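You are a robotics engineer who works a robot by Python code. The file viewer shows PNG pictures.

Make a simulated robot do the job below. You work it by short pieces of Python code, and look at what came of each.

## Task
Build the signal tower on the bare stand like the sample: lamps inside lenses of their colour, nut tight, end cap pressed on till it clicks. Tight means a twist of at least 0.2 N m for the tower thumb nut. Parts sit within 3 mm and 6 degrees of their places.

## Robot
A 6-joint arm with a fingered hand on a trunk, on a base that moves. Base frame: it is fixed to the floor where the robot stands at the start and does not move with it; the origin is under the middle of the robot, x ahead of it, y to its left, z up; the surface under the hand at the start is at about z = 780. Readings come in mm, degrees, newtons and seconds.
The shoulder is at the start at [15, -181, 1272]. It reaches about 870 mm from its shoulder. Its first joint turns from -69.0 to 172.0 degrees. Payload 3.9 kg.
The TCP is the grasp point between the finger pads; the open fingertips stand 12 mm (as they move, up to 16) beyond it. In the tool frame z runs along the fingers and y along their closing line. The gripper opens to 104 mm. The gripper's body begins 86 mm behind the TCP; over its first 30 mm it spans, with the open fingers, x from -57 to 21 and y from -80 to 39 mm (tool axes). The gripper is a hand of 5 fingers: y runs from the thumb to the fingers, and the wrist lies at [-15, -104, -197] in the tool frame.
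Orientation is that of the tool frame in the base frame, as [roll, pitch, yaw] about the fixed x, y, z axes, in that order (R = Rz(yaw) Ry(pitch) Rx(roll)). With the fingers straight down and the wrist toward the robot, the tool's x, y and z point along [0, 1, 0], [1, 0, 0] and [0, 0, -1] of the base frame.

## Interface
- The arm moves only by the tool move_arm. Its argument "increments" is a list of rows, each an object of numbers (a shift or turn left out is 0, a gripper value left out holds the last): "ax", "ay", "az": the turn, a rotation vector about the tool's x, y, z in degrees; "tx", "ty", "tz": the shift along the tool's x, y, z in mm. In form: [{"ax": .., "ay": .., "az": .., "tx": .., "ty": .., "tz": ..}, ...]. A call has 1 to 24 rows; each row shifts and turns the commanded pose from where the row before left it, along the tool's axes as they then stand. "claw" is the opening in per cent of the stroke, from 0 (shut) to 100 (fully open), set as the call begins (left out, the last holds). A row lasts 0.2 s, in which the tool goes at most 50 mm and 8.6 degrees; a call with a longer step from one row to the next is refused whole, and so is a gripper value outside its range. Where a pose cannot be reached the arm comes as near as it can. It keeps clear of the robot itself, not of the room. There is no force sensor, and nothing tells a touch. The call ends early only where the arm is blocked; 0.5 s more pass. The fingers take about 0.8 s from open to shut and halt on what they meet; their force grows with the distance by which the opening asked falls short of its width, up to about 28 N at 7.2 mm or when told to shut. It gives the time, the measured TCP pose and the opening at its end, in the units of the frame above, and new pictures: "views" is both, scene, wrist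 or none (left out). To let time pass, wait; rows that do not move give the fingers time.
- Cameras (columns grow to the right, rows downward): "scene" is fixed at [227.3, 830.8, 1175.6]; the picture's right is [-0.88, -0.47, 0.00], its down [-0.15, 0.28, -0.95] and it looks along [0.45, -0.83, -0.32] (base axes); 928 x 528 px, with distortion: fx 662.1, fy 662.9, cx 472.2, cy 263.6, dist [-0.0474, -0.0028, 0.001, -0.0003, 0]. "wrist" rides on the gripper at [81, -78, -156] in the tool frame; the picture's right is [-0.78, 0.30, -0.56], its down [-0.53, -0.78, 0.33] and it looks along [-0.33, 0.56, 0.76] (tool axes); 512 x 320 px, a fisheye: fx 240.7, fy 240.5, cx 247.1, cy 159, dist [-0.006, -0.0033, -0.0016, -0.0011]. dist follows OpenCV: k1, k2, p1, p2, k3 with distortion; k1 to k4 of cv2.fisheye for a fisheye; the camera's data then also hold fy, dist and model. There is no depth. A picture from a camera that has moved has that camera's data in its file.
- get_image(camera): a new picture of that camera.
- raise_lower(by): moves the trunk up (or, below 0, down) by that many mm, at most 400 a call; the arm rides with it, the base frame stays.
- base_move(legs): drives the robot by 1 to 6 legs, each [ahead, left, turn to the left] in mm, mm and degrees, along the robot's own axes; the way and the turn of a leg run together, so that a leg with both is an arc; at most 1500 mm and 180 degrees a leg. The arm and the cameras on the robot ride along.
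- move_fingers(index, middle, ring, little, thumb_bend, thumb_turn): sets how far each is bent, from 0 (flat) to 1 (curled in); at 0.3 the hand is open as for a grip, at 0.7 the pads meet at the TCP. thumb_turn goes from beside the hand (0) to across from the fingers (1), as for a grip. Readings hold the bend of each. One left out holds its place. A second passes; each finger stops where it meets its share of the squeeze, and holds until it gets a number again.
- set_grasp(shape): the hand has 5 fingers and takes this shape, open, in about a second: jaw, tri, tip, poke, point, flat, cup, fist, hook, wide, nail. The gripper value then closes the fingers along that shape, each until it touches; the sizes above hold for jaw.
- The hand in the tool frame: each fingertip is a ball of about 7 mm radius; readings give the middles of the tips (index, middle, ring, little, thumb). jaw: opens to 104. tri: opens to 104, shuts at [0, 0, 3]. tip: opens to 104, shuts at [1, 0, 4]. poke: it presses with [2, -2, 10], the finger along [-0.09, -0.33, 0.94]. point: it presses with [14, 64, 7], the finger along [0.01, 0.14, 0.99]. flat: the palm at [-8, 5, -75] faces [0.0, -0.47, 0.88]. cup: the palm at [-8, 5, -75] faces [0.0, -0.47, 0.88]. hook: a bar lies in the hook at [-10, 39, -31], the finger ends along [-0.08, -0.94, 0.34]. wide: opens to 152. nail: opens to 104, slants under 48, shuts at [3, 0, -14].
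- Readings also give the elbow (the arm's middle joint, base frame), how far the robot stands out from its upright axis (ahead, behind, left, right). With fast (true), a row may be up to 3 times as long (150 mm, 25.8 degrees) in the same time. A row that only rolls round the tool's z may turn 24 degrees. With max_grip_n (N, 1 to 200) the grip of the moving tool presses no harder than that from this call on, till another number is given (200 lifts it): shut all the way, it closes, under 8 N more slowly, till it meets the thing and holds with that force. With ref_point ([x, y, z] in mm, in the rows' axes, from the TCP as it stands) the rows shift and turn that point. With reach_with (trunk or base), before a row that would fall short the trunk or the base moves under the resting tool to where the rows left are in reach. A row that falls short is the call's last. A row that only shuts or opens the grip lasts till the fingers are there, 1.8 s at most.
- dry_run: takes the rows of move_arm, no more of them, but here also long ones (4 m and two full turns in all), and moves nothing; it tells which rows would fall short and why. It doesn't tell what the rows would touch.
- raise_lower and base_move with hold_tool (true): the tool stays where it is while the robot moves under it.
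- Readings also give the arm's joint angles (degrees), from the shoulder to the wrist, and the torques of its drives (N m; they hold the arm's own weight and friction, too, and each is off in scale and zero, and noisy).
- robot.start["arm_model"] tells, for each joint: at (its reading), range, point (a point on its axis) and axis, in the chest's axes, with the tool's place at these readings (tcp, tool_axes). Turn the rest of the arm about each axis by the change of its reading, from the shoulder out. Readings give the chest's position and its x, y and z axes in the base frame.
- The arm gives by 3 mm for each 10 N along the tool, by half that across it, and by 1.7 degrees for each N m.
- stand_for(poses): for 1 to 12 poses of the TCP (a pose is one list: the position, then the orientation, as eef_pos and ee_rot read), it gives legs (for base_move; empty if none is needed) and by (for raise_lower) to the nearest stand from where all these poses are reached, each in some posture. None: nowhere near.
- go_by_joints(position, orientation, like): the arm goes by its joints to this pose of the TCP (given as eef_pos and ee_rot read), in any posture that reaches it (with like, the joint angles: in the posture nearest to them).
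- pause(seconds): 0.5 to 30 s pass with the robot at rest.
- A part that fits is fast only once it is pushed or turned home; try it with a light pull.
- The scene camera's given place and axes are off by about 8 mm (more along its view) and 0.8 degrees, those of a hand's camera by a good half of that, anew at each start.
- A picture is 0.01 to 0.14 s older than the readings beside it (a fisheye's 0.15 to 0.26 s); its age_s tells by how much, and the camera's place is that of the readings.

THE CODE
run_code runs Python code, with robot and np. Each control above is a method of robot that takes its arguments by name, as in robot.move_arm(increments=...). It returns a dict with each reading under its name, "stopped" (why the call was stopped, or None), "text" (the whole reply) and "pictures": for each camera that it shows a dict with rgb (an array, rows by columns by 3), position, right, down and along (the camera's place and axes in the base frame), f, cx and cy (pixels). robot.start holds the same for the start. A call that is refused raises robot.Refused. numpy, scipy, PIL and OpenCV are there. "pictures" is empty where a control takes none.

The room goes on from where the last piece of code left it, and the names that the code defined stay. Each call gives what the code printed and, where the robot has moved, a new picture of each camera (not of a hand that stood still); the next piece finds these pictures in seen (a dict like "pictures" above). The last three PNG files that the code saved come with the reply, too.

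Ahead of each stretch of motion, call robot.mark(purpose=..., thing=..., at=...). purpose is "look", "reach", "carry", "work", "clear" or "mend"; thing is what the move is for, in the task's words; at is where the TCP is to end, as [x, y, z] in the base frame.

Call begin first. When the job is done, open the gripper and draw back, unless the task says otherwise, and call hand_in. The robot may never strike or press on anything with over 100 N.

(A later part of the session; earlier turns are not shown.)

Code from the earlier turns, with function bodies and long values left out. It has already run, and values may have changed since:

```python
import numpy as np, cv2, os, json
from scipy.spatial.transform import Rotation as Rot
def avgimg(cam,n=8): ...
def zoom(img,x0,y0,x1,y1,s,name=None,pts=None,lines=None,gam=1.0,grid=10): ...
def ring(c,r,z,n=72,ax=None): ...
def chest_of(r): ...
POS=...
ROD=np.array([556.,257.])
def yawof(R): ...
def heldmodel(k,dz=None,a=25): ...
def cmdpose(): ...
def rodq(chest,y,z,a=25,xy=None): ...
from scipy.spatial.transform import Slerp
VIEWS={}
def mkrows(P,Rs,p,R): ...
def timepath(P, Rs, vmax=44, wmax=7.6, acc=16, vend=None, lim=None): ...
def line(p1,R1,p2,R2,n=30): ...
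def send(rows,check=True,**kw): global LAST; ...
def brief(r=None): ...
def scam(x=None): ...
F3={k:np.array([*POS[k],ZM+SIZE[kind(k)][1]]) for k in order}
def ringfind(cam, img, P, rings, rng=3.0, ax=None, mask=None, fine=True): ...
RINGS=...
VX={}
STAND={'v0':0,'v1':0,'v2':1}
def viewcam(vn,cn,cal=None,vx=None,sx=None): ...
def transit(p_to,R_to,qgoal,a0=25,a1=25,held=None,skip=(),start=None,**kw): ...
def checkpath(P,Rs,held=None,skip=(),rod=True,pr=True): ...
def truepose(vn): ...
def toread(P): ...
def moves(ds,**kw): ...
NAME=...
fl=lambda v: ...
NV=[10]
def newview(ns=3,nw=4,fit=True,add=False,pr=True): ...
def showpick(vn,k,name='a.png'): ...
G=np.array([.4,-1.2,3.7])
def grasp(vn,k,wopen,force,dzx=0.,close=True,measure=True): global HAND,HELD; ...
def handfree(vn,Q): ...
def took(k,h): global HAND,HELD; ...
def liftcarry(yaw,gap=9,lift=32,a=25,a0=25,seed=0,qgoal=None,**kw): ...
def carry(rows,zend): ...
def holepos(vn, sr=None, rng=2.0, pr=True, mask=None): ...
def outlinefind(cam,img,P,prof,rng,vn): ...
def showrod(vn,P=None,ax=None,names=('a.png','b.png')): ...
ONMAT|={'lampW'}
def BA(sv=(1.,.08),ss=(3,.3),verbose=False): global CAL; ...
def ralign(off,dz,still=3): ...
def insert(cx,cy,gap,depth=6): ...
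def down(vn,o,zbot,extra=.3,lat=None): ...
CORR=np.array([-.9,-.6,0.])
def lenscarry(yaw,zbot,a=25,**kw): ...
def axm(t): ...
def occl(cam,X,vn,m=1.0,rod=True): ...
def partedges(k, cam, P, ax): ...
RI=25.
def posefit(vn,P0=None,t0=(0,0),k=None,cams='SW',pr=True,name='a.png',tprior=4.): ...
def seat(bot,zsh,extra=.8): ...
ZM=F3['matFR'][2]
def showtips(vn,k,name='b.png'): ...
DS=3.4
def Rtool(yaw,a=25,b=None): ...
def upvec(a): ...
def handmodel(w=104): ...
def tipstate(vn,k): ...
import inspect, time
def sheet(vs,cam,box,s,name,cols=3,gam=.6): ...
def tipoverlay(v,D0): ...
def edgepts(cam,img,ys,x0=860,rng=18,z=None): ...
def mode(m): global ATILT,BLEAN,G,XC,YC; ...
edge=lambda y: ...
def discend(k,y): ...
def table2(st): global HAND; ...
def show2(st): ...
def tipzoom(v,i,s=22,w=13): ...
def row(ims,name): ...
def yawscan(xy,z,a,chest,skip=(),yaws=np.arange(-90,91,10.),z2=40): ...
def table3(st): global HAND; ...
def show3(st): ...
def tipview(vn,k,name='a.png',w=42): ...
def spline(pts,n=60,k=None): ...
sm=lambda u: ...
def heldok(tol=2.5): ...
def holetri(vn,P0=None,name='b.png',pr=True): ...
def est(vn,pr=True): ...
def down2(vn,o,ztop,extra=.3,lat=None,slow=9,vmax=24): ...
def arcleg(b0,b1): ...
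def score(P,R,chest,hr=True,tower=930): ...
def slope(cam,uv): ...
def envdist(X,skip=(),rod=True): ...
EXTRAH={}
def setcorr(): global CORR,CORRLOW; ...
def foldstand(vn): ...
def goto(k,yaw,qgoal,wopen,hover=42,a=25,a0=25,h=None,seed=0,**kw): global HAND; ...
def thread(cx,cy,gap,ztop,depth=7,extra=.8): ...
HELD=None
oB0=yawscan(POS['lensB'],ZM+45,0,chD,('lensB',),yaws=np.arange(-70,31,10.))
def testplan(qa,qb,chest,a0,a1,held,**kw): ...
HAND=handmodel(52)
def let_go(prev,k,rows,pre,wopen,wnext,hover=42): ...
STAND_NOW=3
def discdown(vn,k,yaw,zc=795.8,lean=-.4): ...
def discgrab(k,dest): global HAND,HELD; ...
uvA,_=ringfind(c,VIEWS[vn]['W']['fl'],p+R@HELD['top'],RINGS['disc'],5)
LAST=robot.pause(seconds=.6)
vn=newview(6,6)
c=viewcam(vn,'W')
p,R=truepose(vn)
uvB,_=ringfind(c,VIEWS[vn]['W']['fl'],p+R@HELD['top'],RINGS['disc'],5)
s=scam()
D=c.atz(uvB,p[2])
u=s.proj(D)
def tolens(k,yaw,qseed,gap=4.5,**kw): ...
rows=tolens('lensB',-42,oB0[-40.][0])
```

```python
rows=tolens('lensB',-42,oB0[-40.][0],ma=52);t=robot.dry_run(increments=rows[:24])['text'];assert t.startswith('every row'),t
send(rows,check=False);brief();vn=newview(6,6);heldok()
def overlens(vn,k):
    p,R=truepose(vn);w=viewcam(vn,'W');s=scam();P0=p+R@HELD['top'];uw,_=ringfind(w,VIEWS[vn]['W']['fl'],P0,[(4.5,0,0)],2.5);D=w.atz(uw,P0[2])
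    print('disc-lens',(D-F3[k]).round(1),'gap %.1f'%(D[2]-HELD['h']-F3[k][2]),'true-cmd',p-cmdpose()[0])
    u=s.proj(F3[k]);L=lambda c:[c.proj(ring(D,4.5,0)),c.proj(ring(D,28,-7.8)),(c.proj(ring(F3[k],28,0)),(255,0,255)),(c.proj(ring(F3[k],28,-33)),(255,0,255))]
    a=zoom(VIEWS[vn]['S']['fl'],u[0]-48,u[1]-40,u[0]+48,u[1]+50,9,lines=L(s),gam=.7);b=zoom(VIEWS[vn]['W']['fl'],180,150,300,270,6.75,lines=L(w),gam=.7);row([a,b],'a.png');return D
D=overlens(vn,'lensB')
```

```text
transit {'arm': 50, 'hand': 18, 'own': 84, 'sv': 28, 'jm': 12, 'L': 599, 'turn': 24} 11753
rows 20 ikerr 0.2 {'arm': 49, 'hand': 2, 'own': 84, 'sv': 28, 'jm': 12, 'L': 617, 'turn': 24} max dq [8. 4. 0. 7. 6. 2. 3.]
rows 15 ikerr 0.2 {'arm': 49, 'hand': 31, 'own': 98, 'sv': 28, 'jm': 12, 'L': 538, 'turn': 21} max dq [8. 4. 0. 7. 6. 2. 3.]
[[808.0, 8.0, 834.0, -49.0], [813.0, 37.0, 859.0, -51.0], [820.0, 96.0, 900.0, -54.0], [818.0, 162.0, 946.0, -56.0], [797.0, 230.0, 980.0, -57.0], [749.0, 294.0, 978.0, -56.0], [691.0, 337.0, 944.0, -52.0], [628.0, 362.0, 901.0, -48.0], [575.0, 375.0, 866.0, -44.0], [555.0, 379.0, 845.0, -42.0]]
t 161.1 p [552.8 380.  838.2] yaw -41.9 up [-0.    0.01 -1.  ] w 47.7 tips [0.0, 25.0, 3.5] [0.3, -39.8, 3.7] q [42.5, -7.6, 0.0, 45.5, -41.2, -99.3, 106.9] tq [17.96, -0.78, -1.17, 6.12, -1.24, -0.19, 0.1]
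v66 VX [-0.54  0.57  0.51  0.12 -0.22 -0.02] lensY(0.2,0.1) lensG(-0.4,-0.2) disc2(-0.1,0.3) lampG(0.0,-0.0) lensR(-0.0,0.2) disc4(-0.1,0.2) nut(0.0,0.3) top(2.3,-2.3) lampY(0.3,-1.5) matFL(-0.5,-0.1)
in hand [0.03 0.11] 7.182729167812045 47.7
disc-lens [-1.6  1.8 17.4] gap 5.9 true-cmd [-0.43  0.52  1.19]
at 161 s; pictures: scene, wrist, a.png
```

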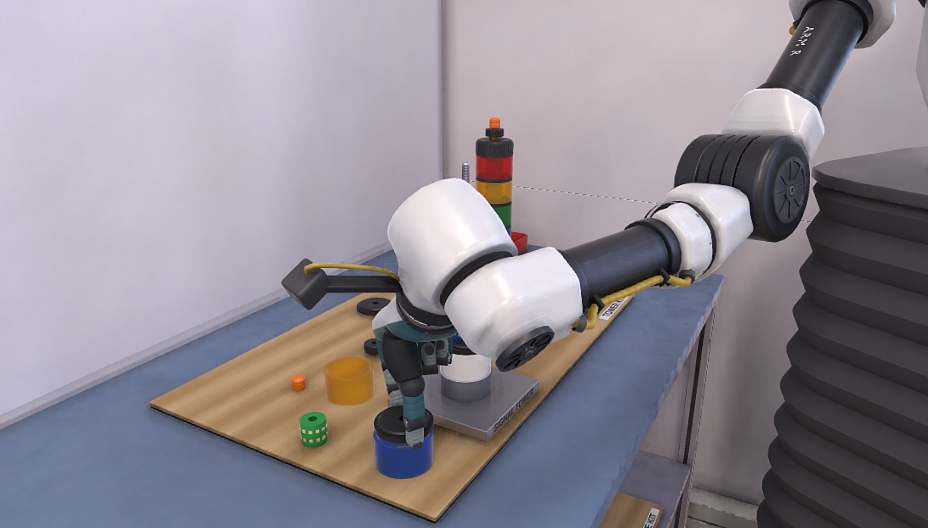

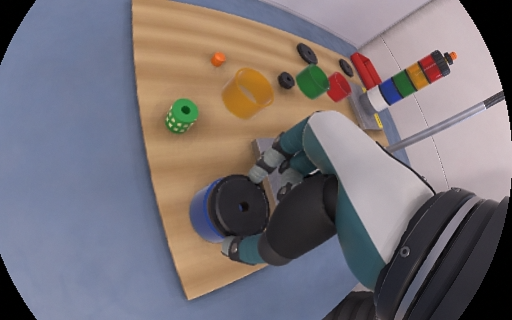

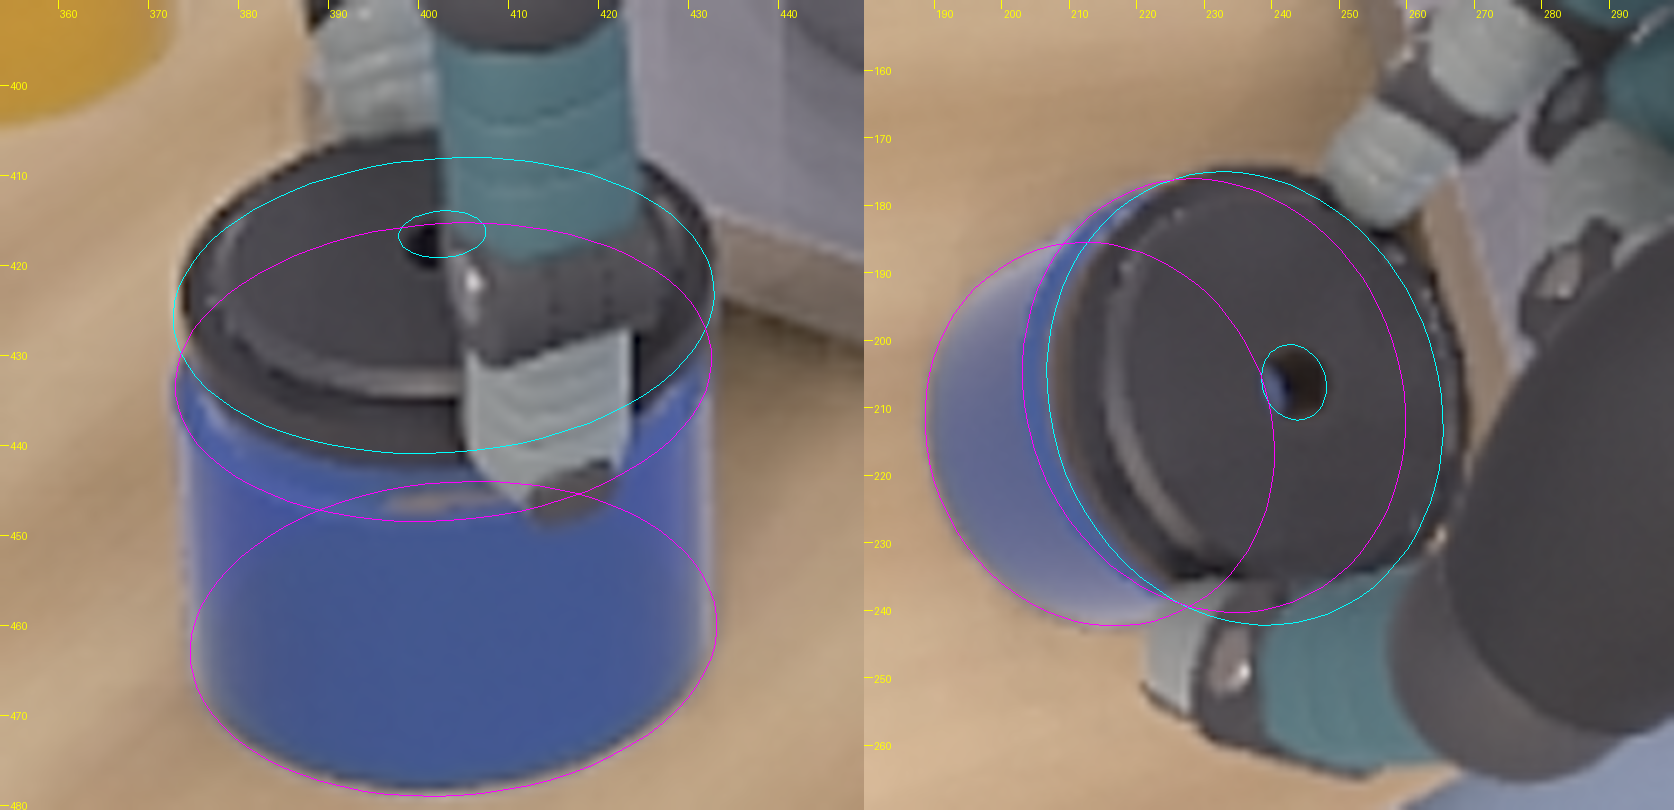

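```python
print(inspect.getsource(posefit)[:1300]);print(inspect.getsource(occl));print(DS,RI)
x,bot=posefit(vn,name='a.png');print(x[:3]-F3['lensB'])
```

```text
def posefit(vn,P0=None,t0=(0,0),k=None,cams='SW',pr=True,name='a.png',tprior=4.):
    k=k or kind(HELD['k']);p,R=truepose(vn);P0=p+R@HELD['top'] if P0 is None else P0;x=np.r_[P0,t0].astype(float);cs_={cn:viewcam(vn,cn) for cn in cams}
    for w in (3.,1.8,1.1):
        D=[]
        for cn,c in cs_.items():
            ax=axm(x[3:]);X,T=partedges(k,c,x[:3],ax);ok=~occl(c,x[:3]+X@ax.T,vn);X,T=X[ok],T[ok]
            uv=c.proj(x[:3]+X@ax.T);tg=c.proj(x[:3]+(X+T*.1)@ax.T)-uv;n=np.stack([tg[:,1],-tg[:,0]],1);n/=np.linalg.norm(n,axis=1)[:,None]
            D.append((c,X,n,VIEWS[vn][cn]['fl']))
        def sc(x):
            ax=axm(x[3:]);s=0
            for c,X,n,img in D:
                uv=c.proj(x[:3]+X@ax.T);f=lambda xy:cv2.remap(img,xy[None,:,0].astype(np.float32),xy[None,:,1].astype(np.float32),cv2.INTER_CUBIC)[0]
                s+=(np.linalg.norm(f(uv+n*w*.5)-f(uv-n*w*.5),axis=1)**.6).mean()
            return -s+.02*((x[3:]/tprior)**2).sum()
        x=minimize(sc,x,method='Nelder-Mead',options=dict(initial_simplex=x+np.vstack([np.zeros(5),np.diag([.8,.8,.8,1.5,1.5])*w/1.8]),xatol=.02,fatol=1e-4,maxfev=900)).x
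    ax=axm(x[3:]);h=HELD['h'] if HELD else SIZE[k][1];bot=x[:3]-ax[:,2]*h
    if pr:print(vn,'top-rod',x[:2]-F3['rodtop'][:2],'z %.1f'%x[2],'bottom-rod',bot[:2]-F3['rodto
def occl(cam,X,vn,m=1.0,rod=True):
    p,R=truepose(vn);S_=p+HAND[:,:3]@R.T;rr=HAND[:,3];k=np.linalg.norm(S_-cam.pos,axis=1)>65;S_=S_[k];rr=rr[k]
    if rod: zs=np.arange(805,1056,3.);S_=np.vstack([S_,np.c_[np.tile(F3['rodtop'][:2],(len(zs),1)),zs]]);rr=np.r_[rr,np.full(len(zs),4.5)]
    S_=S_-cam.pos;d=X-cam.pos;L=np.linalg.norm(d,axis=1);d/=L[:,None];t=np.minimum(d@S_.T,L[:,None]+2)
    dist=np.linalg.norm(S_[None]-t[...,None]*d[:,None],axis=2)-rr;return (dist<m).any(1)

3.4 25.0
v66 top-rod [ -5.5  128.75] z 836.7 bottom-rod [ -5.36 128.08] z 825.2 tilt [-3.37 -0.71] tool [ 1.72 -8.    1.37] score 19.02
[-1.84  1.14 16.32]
at 161 s; pictures: a.png
```

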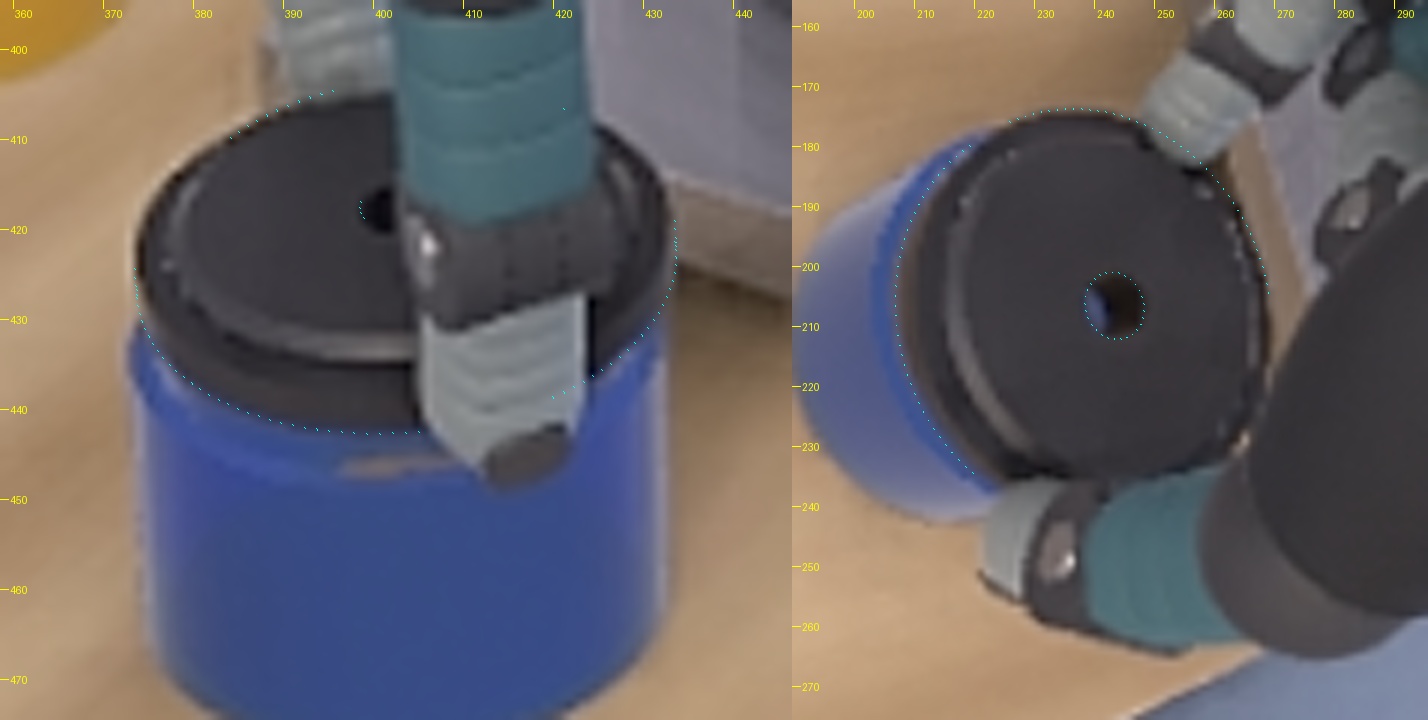

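```python
HELD['top']=np.array([1.7,-7.8,1.2])
cm=moves([[1.1,-.6,-.8],[.5,-.3,-2],[0,0,-2.5],[0,0,-2.5],[0,0,-2],[0,0,0],[0,0,0]]);brief();vn=newview(6,6);x,bot=posefit(vn,name='a.png');print(x[:3]-F3['lensB'])
```

```text
t 162.6 p [555.5 376.4 828. ] yaw -41.9 up [-0.    0.01 -1.  ] w 47.8 tips [0.0, 25.0, 3.5] [0.3, -39.8, 3.7] q [42.5, -7.2, 0.0, 43.9, -40.7, -97.8, 107.8] tq [15.76, -0.92, -1.03, 5.35, -0.78, -0.34, -0.03]
v67 VX [-0.1   1.48 -0.13 -0.01 -0.06  0.04] lensY(0.2,0.0) lensG(0.1,0.3) disc2(-0.5,-0.0) lampG(0.2,-0.1) lensR(-0.3,0.0) disc4(-0.8,-2.5) nut(-0.4,0.1) top(1.7,-0.5) lampY(0.1,0.7) matBR(1.0,1.0) matFL(-0.2,0.0)
v67 top-rod [ -2.44 126.66] z 828.3 bottom-rod [ -2.33 126.49] z 816.8 tilt [-0.85 -0.53] tool [ 1.6  -7.39  0.8 ] score 18.54
[ 1.22 -0.95  7.94]
at 163 s; pictures: scene, wrist, a.png
```

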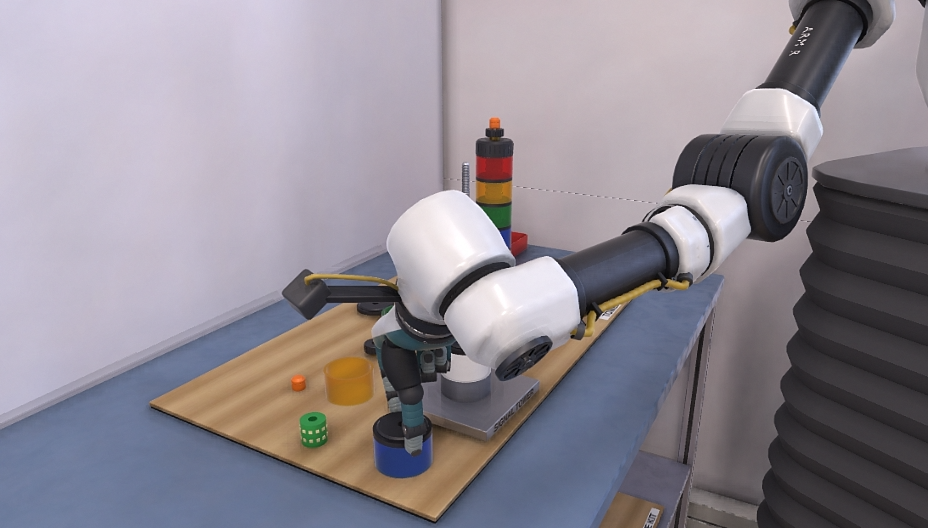

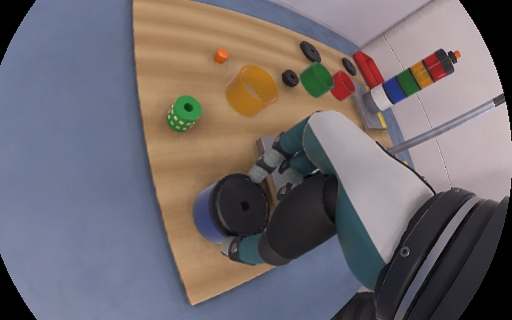

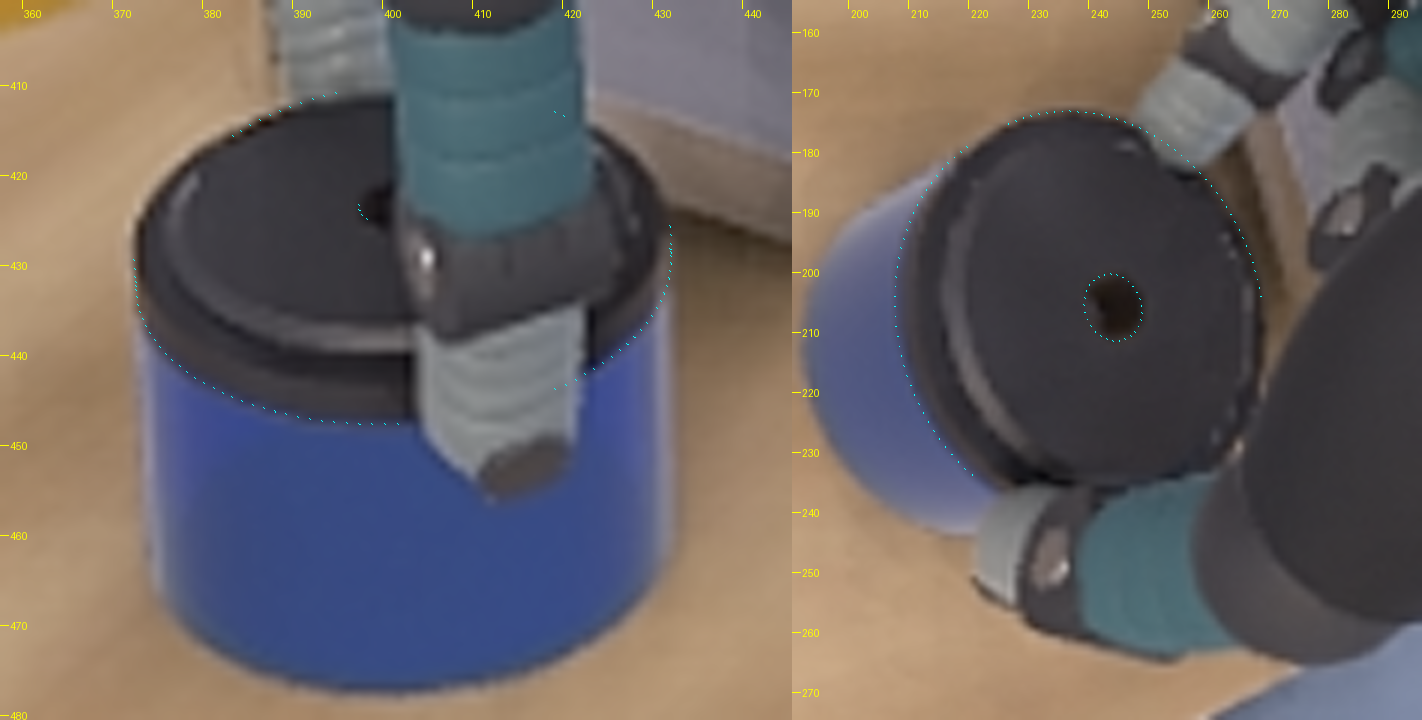

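```python
def regrip(k,dk,x,yaw,a=23,h=26,wopen=76):
    global HELD,HAND
    F3[dk]=x[:3].copy();F3[k][:2]=x[:2];POS[k]=tuple(toread(F3[k])[:2]);EXTRAH[k]=7.5;ONMAT.discard(dk);HELD=None;HAND=handmodel(wopen)
    pt,Rt_=truepose('v%d'%NV[0]);pc,Rc=cmdpose();Rt=Rtool(yaw,a,-.4);g0=pc+Rc@G;g1=toread([*x[:2],ZM+h-.6]);t=np.linspace(0,1,60)
    Rs=Slerp([0,1],Rot.from_matrix([Rc,Rt]))(t).as_matrix();P=g0+np.outer(sm(t/.4),[*(g1-g0)[:2],0])+np.outer(sm((t-.15)/.85),[0,0,(g1-g0)[2]])-Rs@G;P,Rs=timepath(P,Rs,vmax=25,wmax=7.6);checkpath(P,Rs,skip=(k,))
    rows=mkrows(P,Rs,pc,Rc)+[{},{}];t=robot.dry_run(increments=rows)['text'];assert t.startswith('every row'),t
    robot.mark(purpose='reach',thing=NAME[k]+' with its spacer disc',at=fl(P[-1]))
    send([{}],check=False,claw=wopen/1.04,max_grip_n=9);send(rows,check=False);brief()
    ONMAT.discard(k);vn=newview(4,4);ONMAT.add(k);tipview(vn,k);c=viewcam(vn,'W');p,R=truepose(vn);uv,_=ringfind(c,VIEWS[vn]['W']['fl'],F3[dk],RINGS['disc'],4);D=c.atz(uv,ZM+40.5);print('disc',D,'G-disc',p+R@G-D,'in tool',R.T@(p+R@G-[*D[:2],(p+R@G)[2]]));F3[dk]=D;return vn
vn=regrip('lensB','disc3',x,-62)
```

```text
rows 6 ikerr 0.2 {'arm': 121, 'hand': 17, 'own': 53, 'sv': 63, 'jm': 12, 'L': 15, 'turn': 18} max dq [1. 1. 0. 1. 2. 1. 7.]
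t 165.7 p [549.3 381.7 816.2] yaw -62.0 up [ 0.39  0.01 -0.92] w 76.0 tips [0.1, 45.5, 4.1] [0.1, -46.1, 3.3] q [37.0, -10.9, 0.0, 45.1, -50.4, -93.7, 141.1] tq [16.86, -2.03, -1.06, 6.58, -1.19, -0.29, 0.03]
v68 VX [-0.88  0.71  0.3  -0.03  0.02  0.01] lensY(0.2,-0.0) lensG(0.2,0.1) disc2(-0.1,0.2) lampG(0.2,-0.0) lensR(0.0,0.0) disc4(-0.2,-0.1) nut(-0.4,-0.1) top(0.0,0.0) lampR(0.1,-0.0) lampY(0.0,0.0) matFL(-0.4,-0.0) matBL(-0.0,-0.1)
tips h [25.9 25.7] G h 25.9 true-cmd [ 0.13 -0.37  0.65] up [ 0.39  0.01 -0.92]
disc [552.1  383.48 827.8 ] G-disc [ -1.1    0.16 -14.61] in tool [-0.82 -0.65 -0.35]
at 166 s; pictures: scene, wrist, a.png
```

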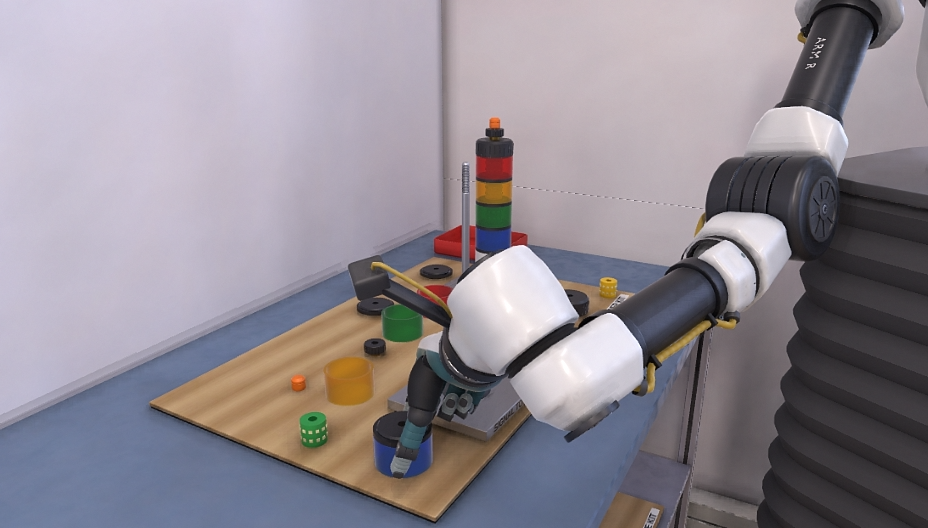

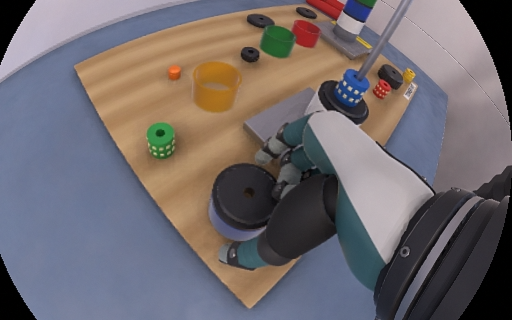

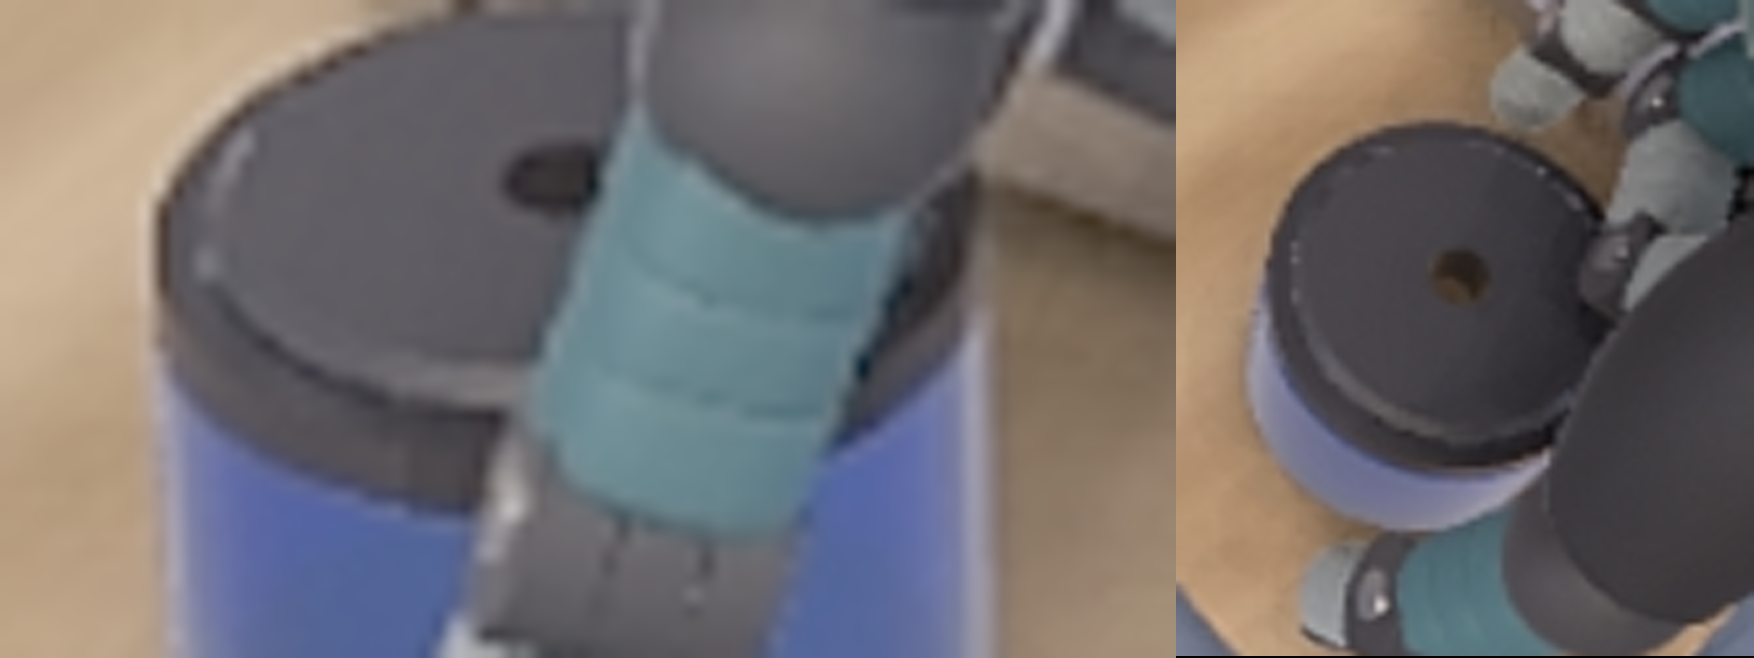

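```python
ATILT=23
def pairgrab(k,dk,force=10):
    global HELD,HAND
    send([{}],check=False,claw=0,max_grip_n=force);brief();ONMAT.discard(k);HAND=handmodel(52);vn=newview(3,4)
    c=viewcam(vn,'W');p,R=truepose(vn);uv,sc=ringfind(c,VIEWS[vn]['W']['fl'],F3[dk],RINGS['disc'],5);D=c.atz(uv,ZM+40.5)
    HELD={'k':dk,'lens':k,'top':R.T@(D-p),'h':11.5,'uv':uv};print(HELD);tipview(vn,k);return vn
vn=pairgrab('lensB','disc3')
def paircarry(yaw,a=23,gap=6,lift=30,seed=0,**kw):
    # the lens's bottom goes over the tip, then down till the disc is 'gap' over it
    ch=chest_of(LAST);pc,Rc=cmdpose();Rr=Rtool(yaw,a,-.4);p_end=F3['rodtop']+[0,0,gap+11.5]-Rr@HELD['top']+CORR;p_up=p_end+[0,0,29+12-gap]
    hm=heldmodel('lensB',dz=26,a=a);P1,R1=line(pc,Rc,pc+[0,0,lift],Rc,12)
    P2,R2=transit(p_up,Rr,rodq(ch,yaw,p_up[2],a),a,a,held=hm,start=(P1[-1],Rc),seed=seed,**kw);P3,R3=line(p_up,Rr,p_end,Rr,12)
    Pd=np.vstack([P1,P2[1:],P3[1:]]);Rd=np.concatenate([R1,R2[1:],R3[1:]]);lim=np.r_[np.full(len(P1),20.),np.full(len(P2)-1,99.),np.full(len(P3)-1,13.)]
    P,Rs=timepath(Pd,Rd,lim=lim,acc=11);checkpath(P,Rs,rod=False);checkpath(P[3:-5],Rs[3:-5],hm);print(np.c_[P,yawof(Rs)][::2].round().tolist())
    return mkrows(P,Rs,pc,Rc)+[{}]*3
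rows=paircarry(84);print(len(rows));print(robot.dry_run(increments=rows[:24])['text'][:300])
```

```text
t 167.5 p [549.4 381.7 816.4] yaw -62.1 up [ 0.39  0.01 -0.92] w 48.9 tips [-0.5, 30.0, 4.1] [-0.7, -34.6, 2.9] q [37.0, -10.9, 0.0, 45.2, -50.4, -93.7, 140.9] tq [16.39, -2.32, -0.89, 6.06, -1.31, -0.25, 0.1]
v69 VX [-0.9   1.22  0.35 -0.05  0.01 -0.04] lensY(0.2,-0.0) lensG(0.1,-0.0) disc2(-0.3,0.2) lampG(0.1,-0.1) lensR(0.0,-0.0) disc4(-0.2,-0.1) nut(-0.1,0.1) top(0.1,-0.1) lampR(0.1,-0.1) lampY(0.0,-0.1) matFR(-0.5,1.4) matFL(-0.2,0.0) matBL(-0.0,-0.0)
{'k': 'disc3', 'lens': 'lensB', 'top': array([ 7.2 , -1.64, -9.03]), 'h': 11.5, 'uv': array([247.62, 193.5 ])}
tips h [25.7 26.1] G h 26.1 true-cmd [-0.29 -0.33  1.05] up [ 0.38  0.01 -0.92]
transit {'arm': 54, 'hand': 9, 'own': 32, 'sv': 38, 'jm': 12, 'L': 346, 'turn': 146} 18863
rows 26 ikerr 0.2 {'arm': 55, 'hand': 27, 'own': 32, 'sv': 38, 'jm': 12, 'L': 401, 'turn': 146} max dq [ 2.  6.  0.  7. 11.  3. 10.]
rows 18 ikerr 0.0 {'arm': 55, 'hand': 18, 'own': 32, 'sv': 43, 'jm': 13, 'L': 294, 'turn': 126} max dq [ 2.  6.  0.  7. 11.  3. 10.]
[[550.0, 382.0, 825.0, -62.0], [555.0, 384.0, 856.0, -58.0], [568.0, 386.0, 889.0, -44.0], [580.0, 386.0, 925.0, -29.0], [589.0, 383.0, 961.0, -14.0], [595.0, 376.0, 994.0, 1.0], [597.0, 365.0, 1024.0, 16.0], [595.0, 350.0, 1054.0, 31.0], [588.0, 333.0, 1081.0, 45.0], [578.0, 309.0, 1102.0, 60.0], [565.0, 280.0, 1106.0, 75.0], [557.0, 259.0, 1096.0, 84.0], [557.0, 259.0, 1071.0, 84.0]]
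29
every row is in reach
fingertips at the last pose, as now bent (base frame): [[558.0, 289.0, 1080.0], [585.0, 251.0, 1129.0], [601.0, 247.0, 1129.0], [613.0, 244.0, 1131.0], [551.0, 224.0, 1081.0]]
at 167 s; pictures: scene, wrist, a.png
```

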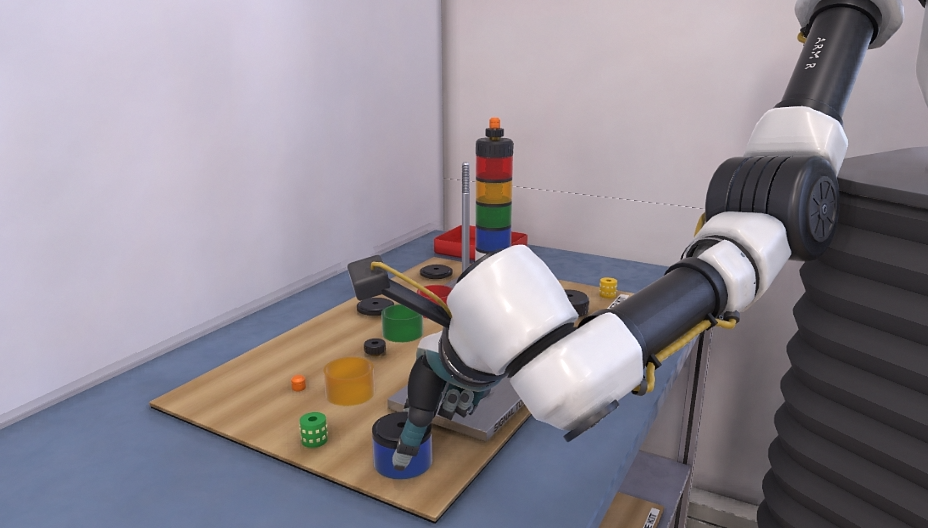

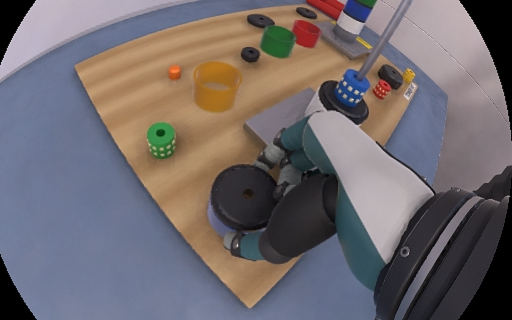

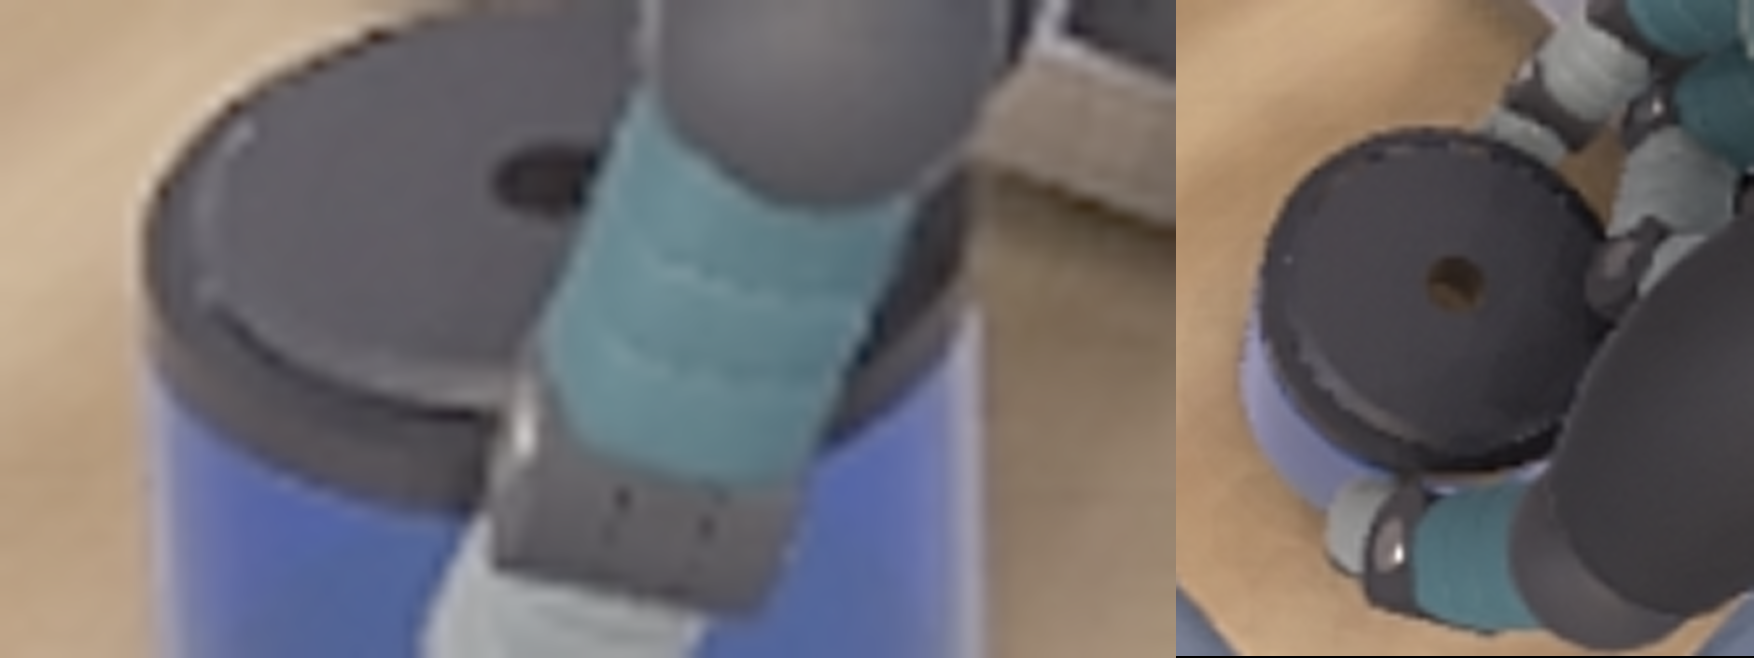

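```python
NAME['disc3']='blue lens with its spacer disc'
robot.mark(purpose='carry',thing=NAME['disc3'],at=fl([*ROD,892]))
send(rows[:23],check=False);brief();ok=heldok(3.5)
if ok:
    send(rows[23:],check=False);brief();vn=newview(5,5);Q=est(vn);showrod(vn,Q)
```

```text
t 172.6 p [ 558.6  258.5 1096.2] yaw 83.9 up [ 0.39  0.01 -0.92] w 48.3 tips [-0.5, 30.0, 4.1] [1.0, -35.1, 2.3] q [21.7, 64.7, 0.0, 113.6, 92.1, -79.0, 12.9] tq [9.52, 12.05, -0.96, 3.07, -0.32, 0.77, 0.05]
in hand [ 0.7  -4.25] 7.988432595304538 48.3
at 173 s; pictures: scene, wrist
```

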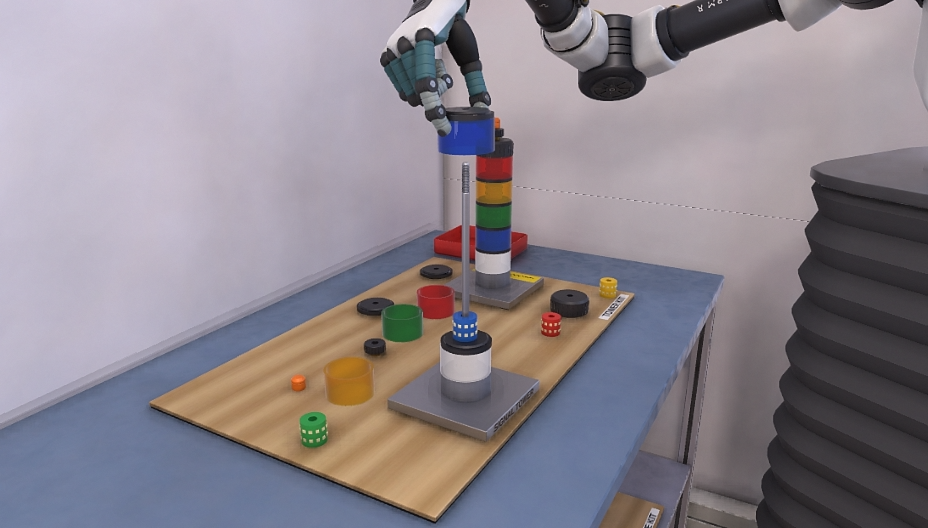

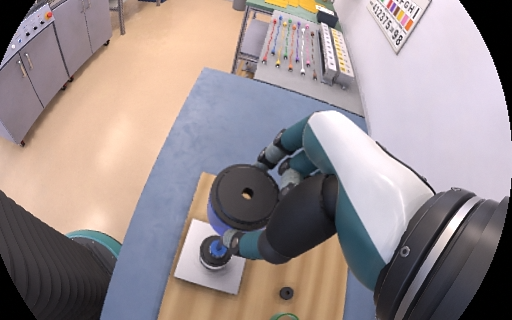

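```python
vn=newview(5,5);Q=est(vn);print(HELD['top']);sheet(['v69',vn],'W',(195,150,300,262),7,'a.png',cols=2,gam=.8)
```

```text
v70 VX [ 1.15  0.9  -0.1   0.07 -0.06 -0.09] nut(0.1,-0.5) stc1(-0.0,0.2) stc3(-0.7,0.2) stc4(-0.3,0.4)
v70 hole-rod [ 1.55 -0.26 53.43] res [-0.49  0.15 -0.63 -0.2 ] uv [247.36 192.9 ] [464.77 107.42] tool [  8.5   -2.28 -10.19]
[ 7.2  -1.64 -9.03]
at 173 s; pictures: b.png, a.png
```

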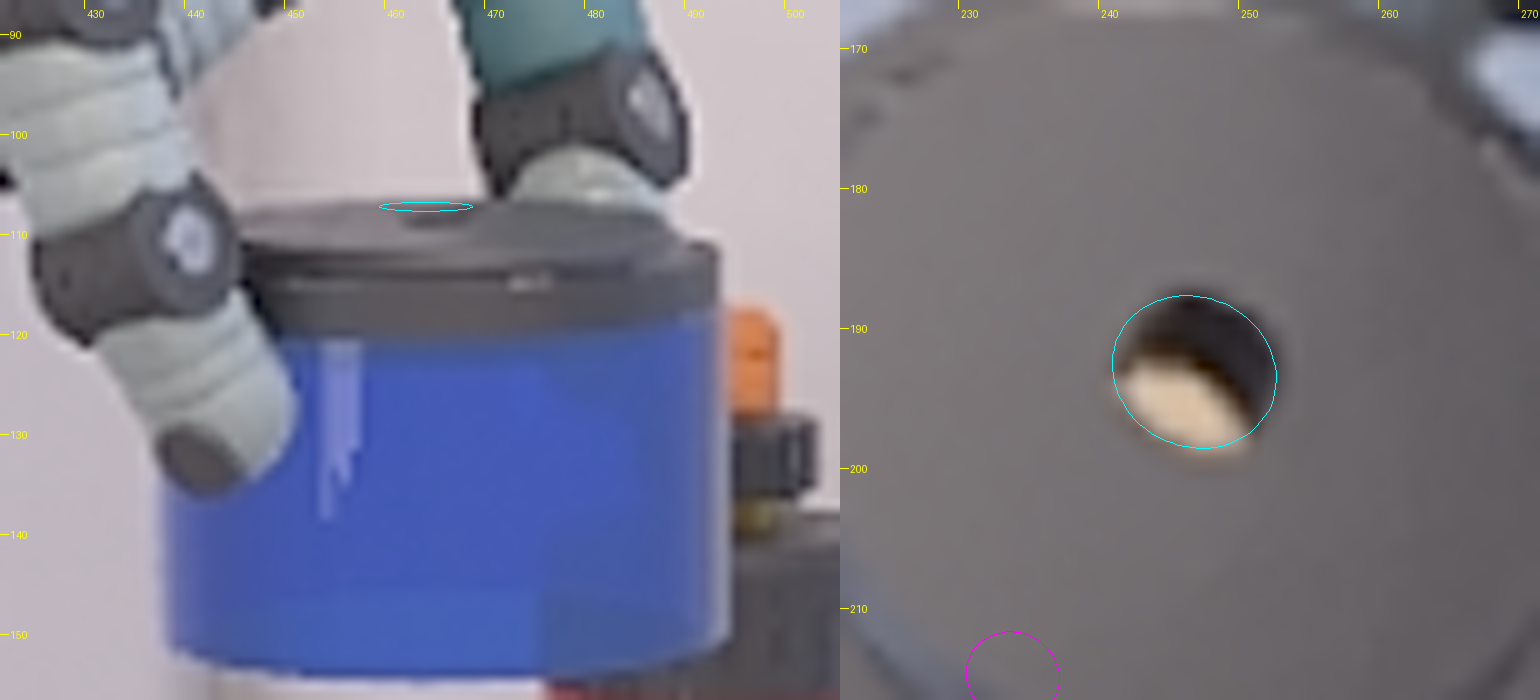

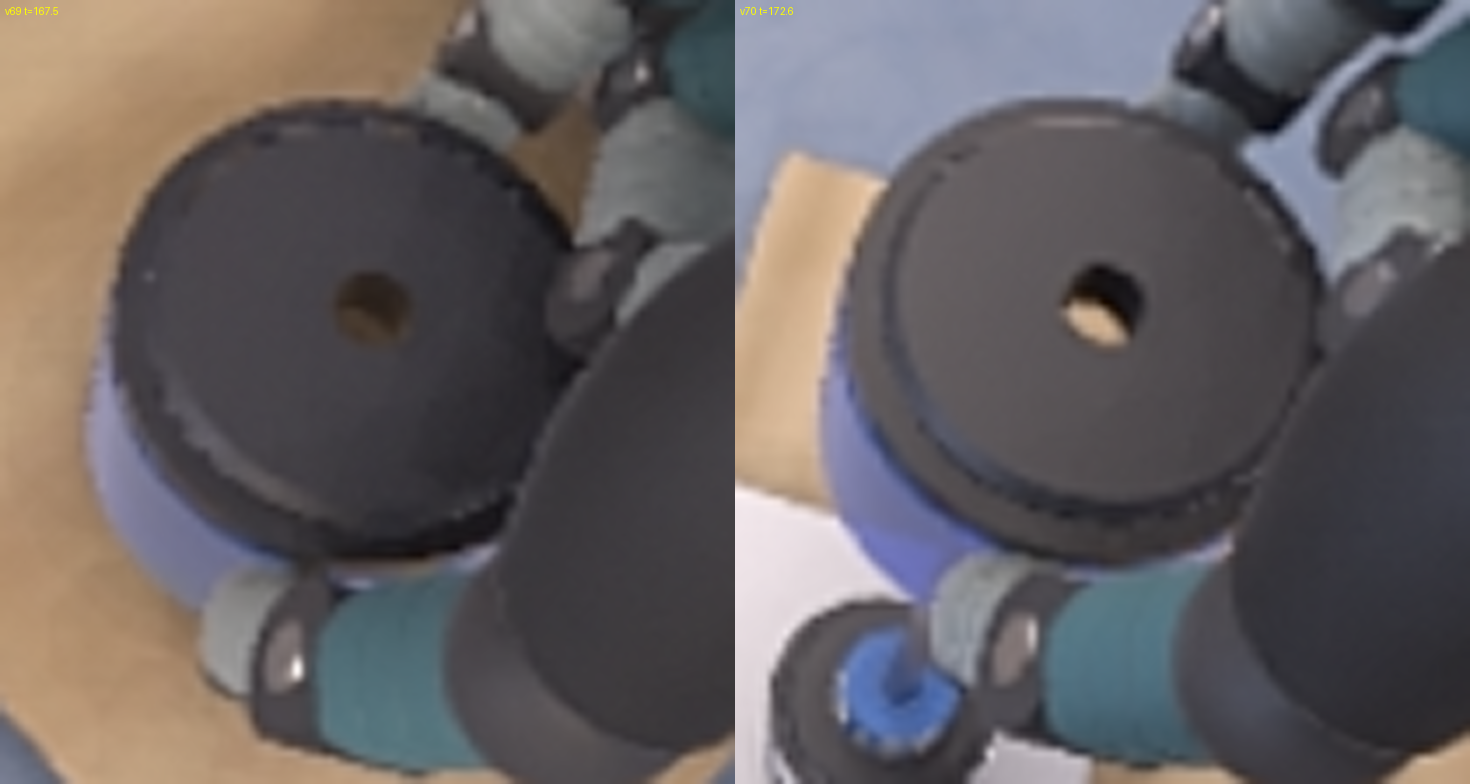

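```python
def heldok(tol=2.5):
    im=avgimg('wrist',2);VIEWS['tmp']={'r':LAST,'W':im,'S':None};STAND['tmp']=STAND_NOW;VX['tmp']=np.zeros(6);c=viewcam('tmp','W');p,R=truepose('tmp')
    uv,sc=ringfind(c,im['fl'],p+R@HELD['top'],[(4.5,0,0)],4);print('in hand',uv-HELD['uv'],sc,LAST['grip_width']);return np.abs(uv-HELD['uv']).max()<tol
vn,o=ralign([.6,.1],-37.5)
```

```text
v71 VX [ 0.06 -1.49  0.09 -0.08 -0.01 -0.03] nut(-0.0,-0.3) stc1(-0.0,0.2) stc4(0.1,-0.1)
v71 hole-rod [-1.11 -0.57 15.03] res [-0.06  0.02 -0.07 -0.02] uv [247.52 192.95] [466.74 147.08] tool [ 7.86 -1.74 -9.79]
OFFSET [-1.11 -0.57] gap 3.5 cmd-true [-1.31  0.5   1.06]
at 175 s; pictures: scene, wrist, b.png, a.png
```

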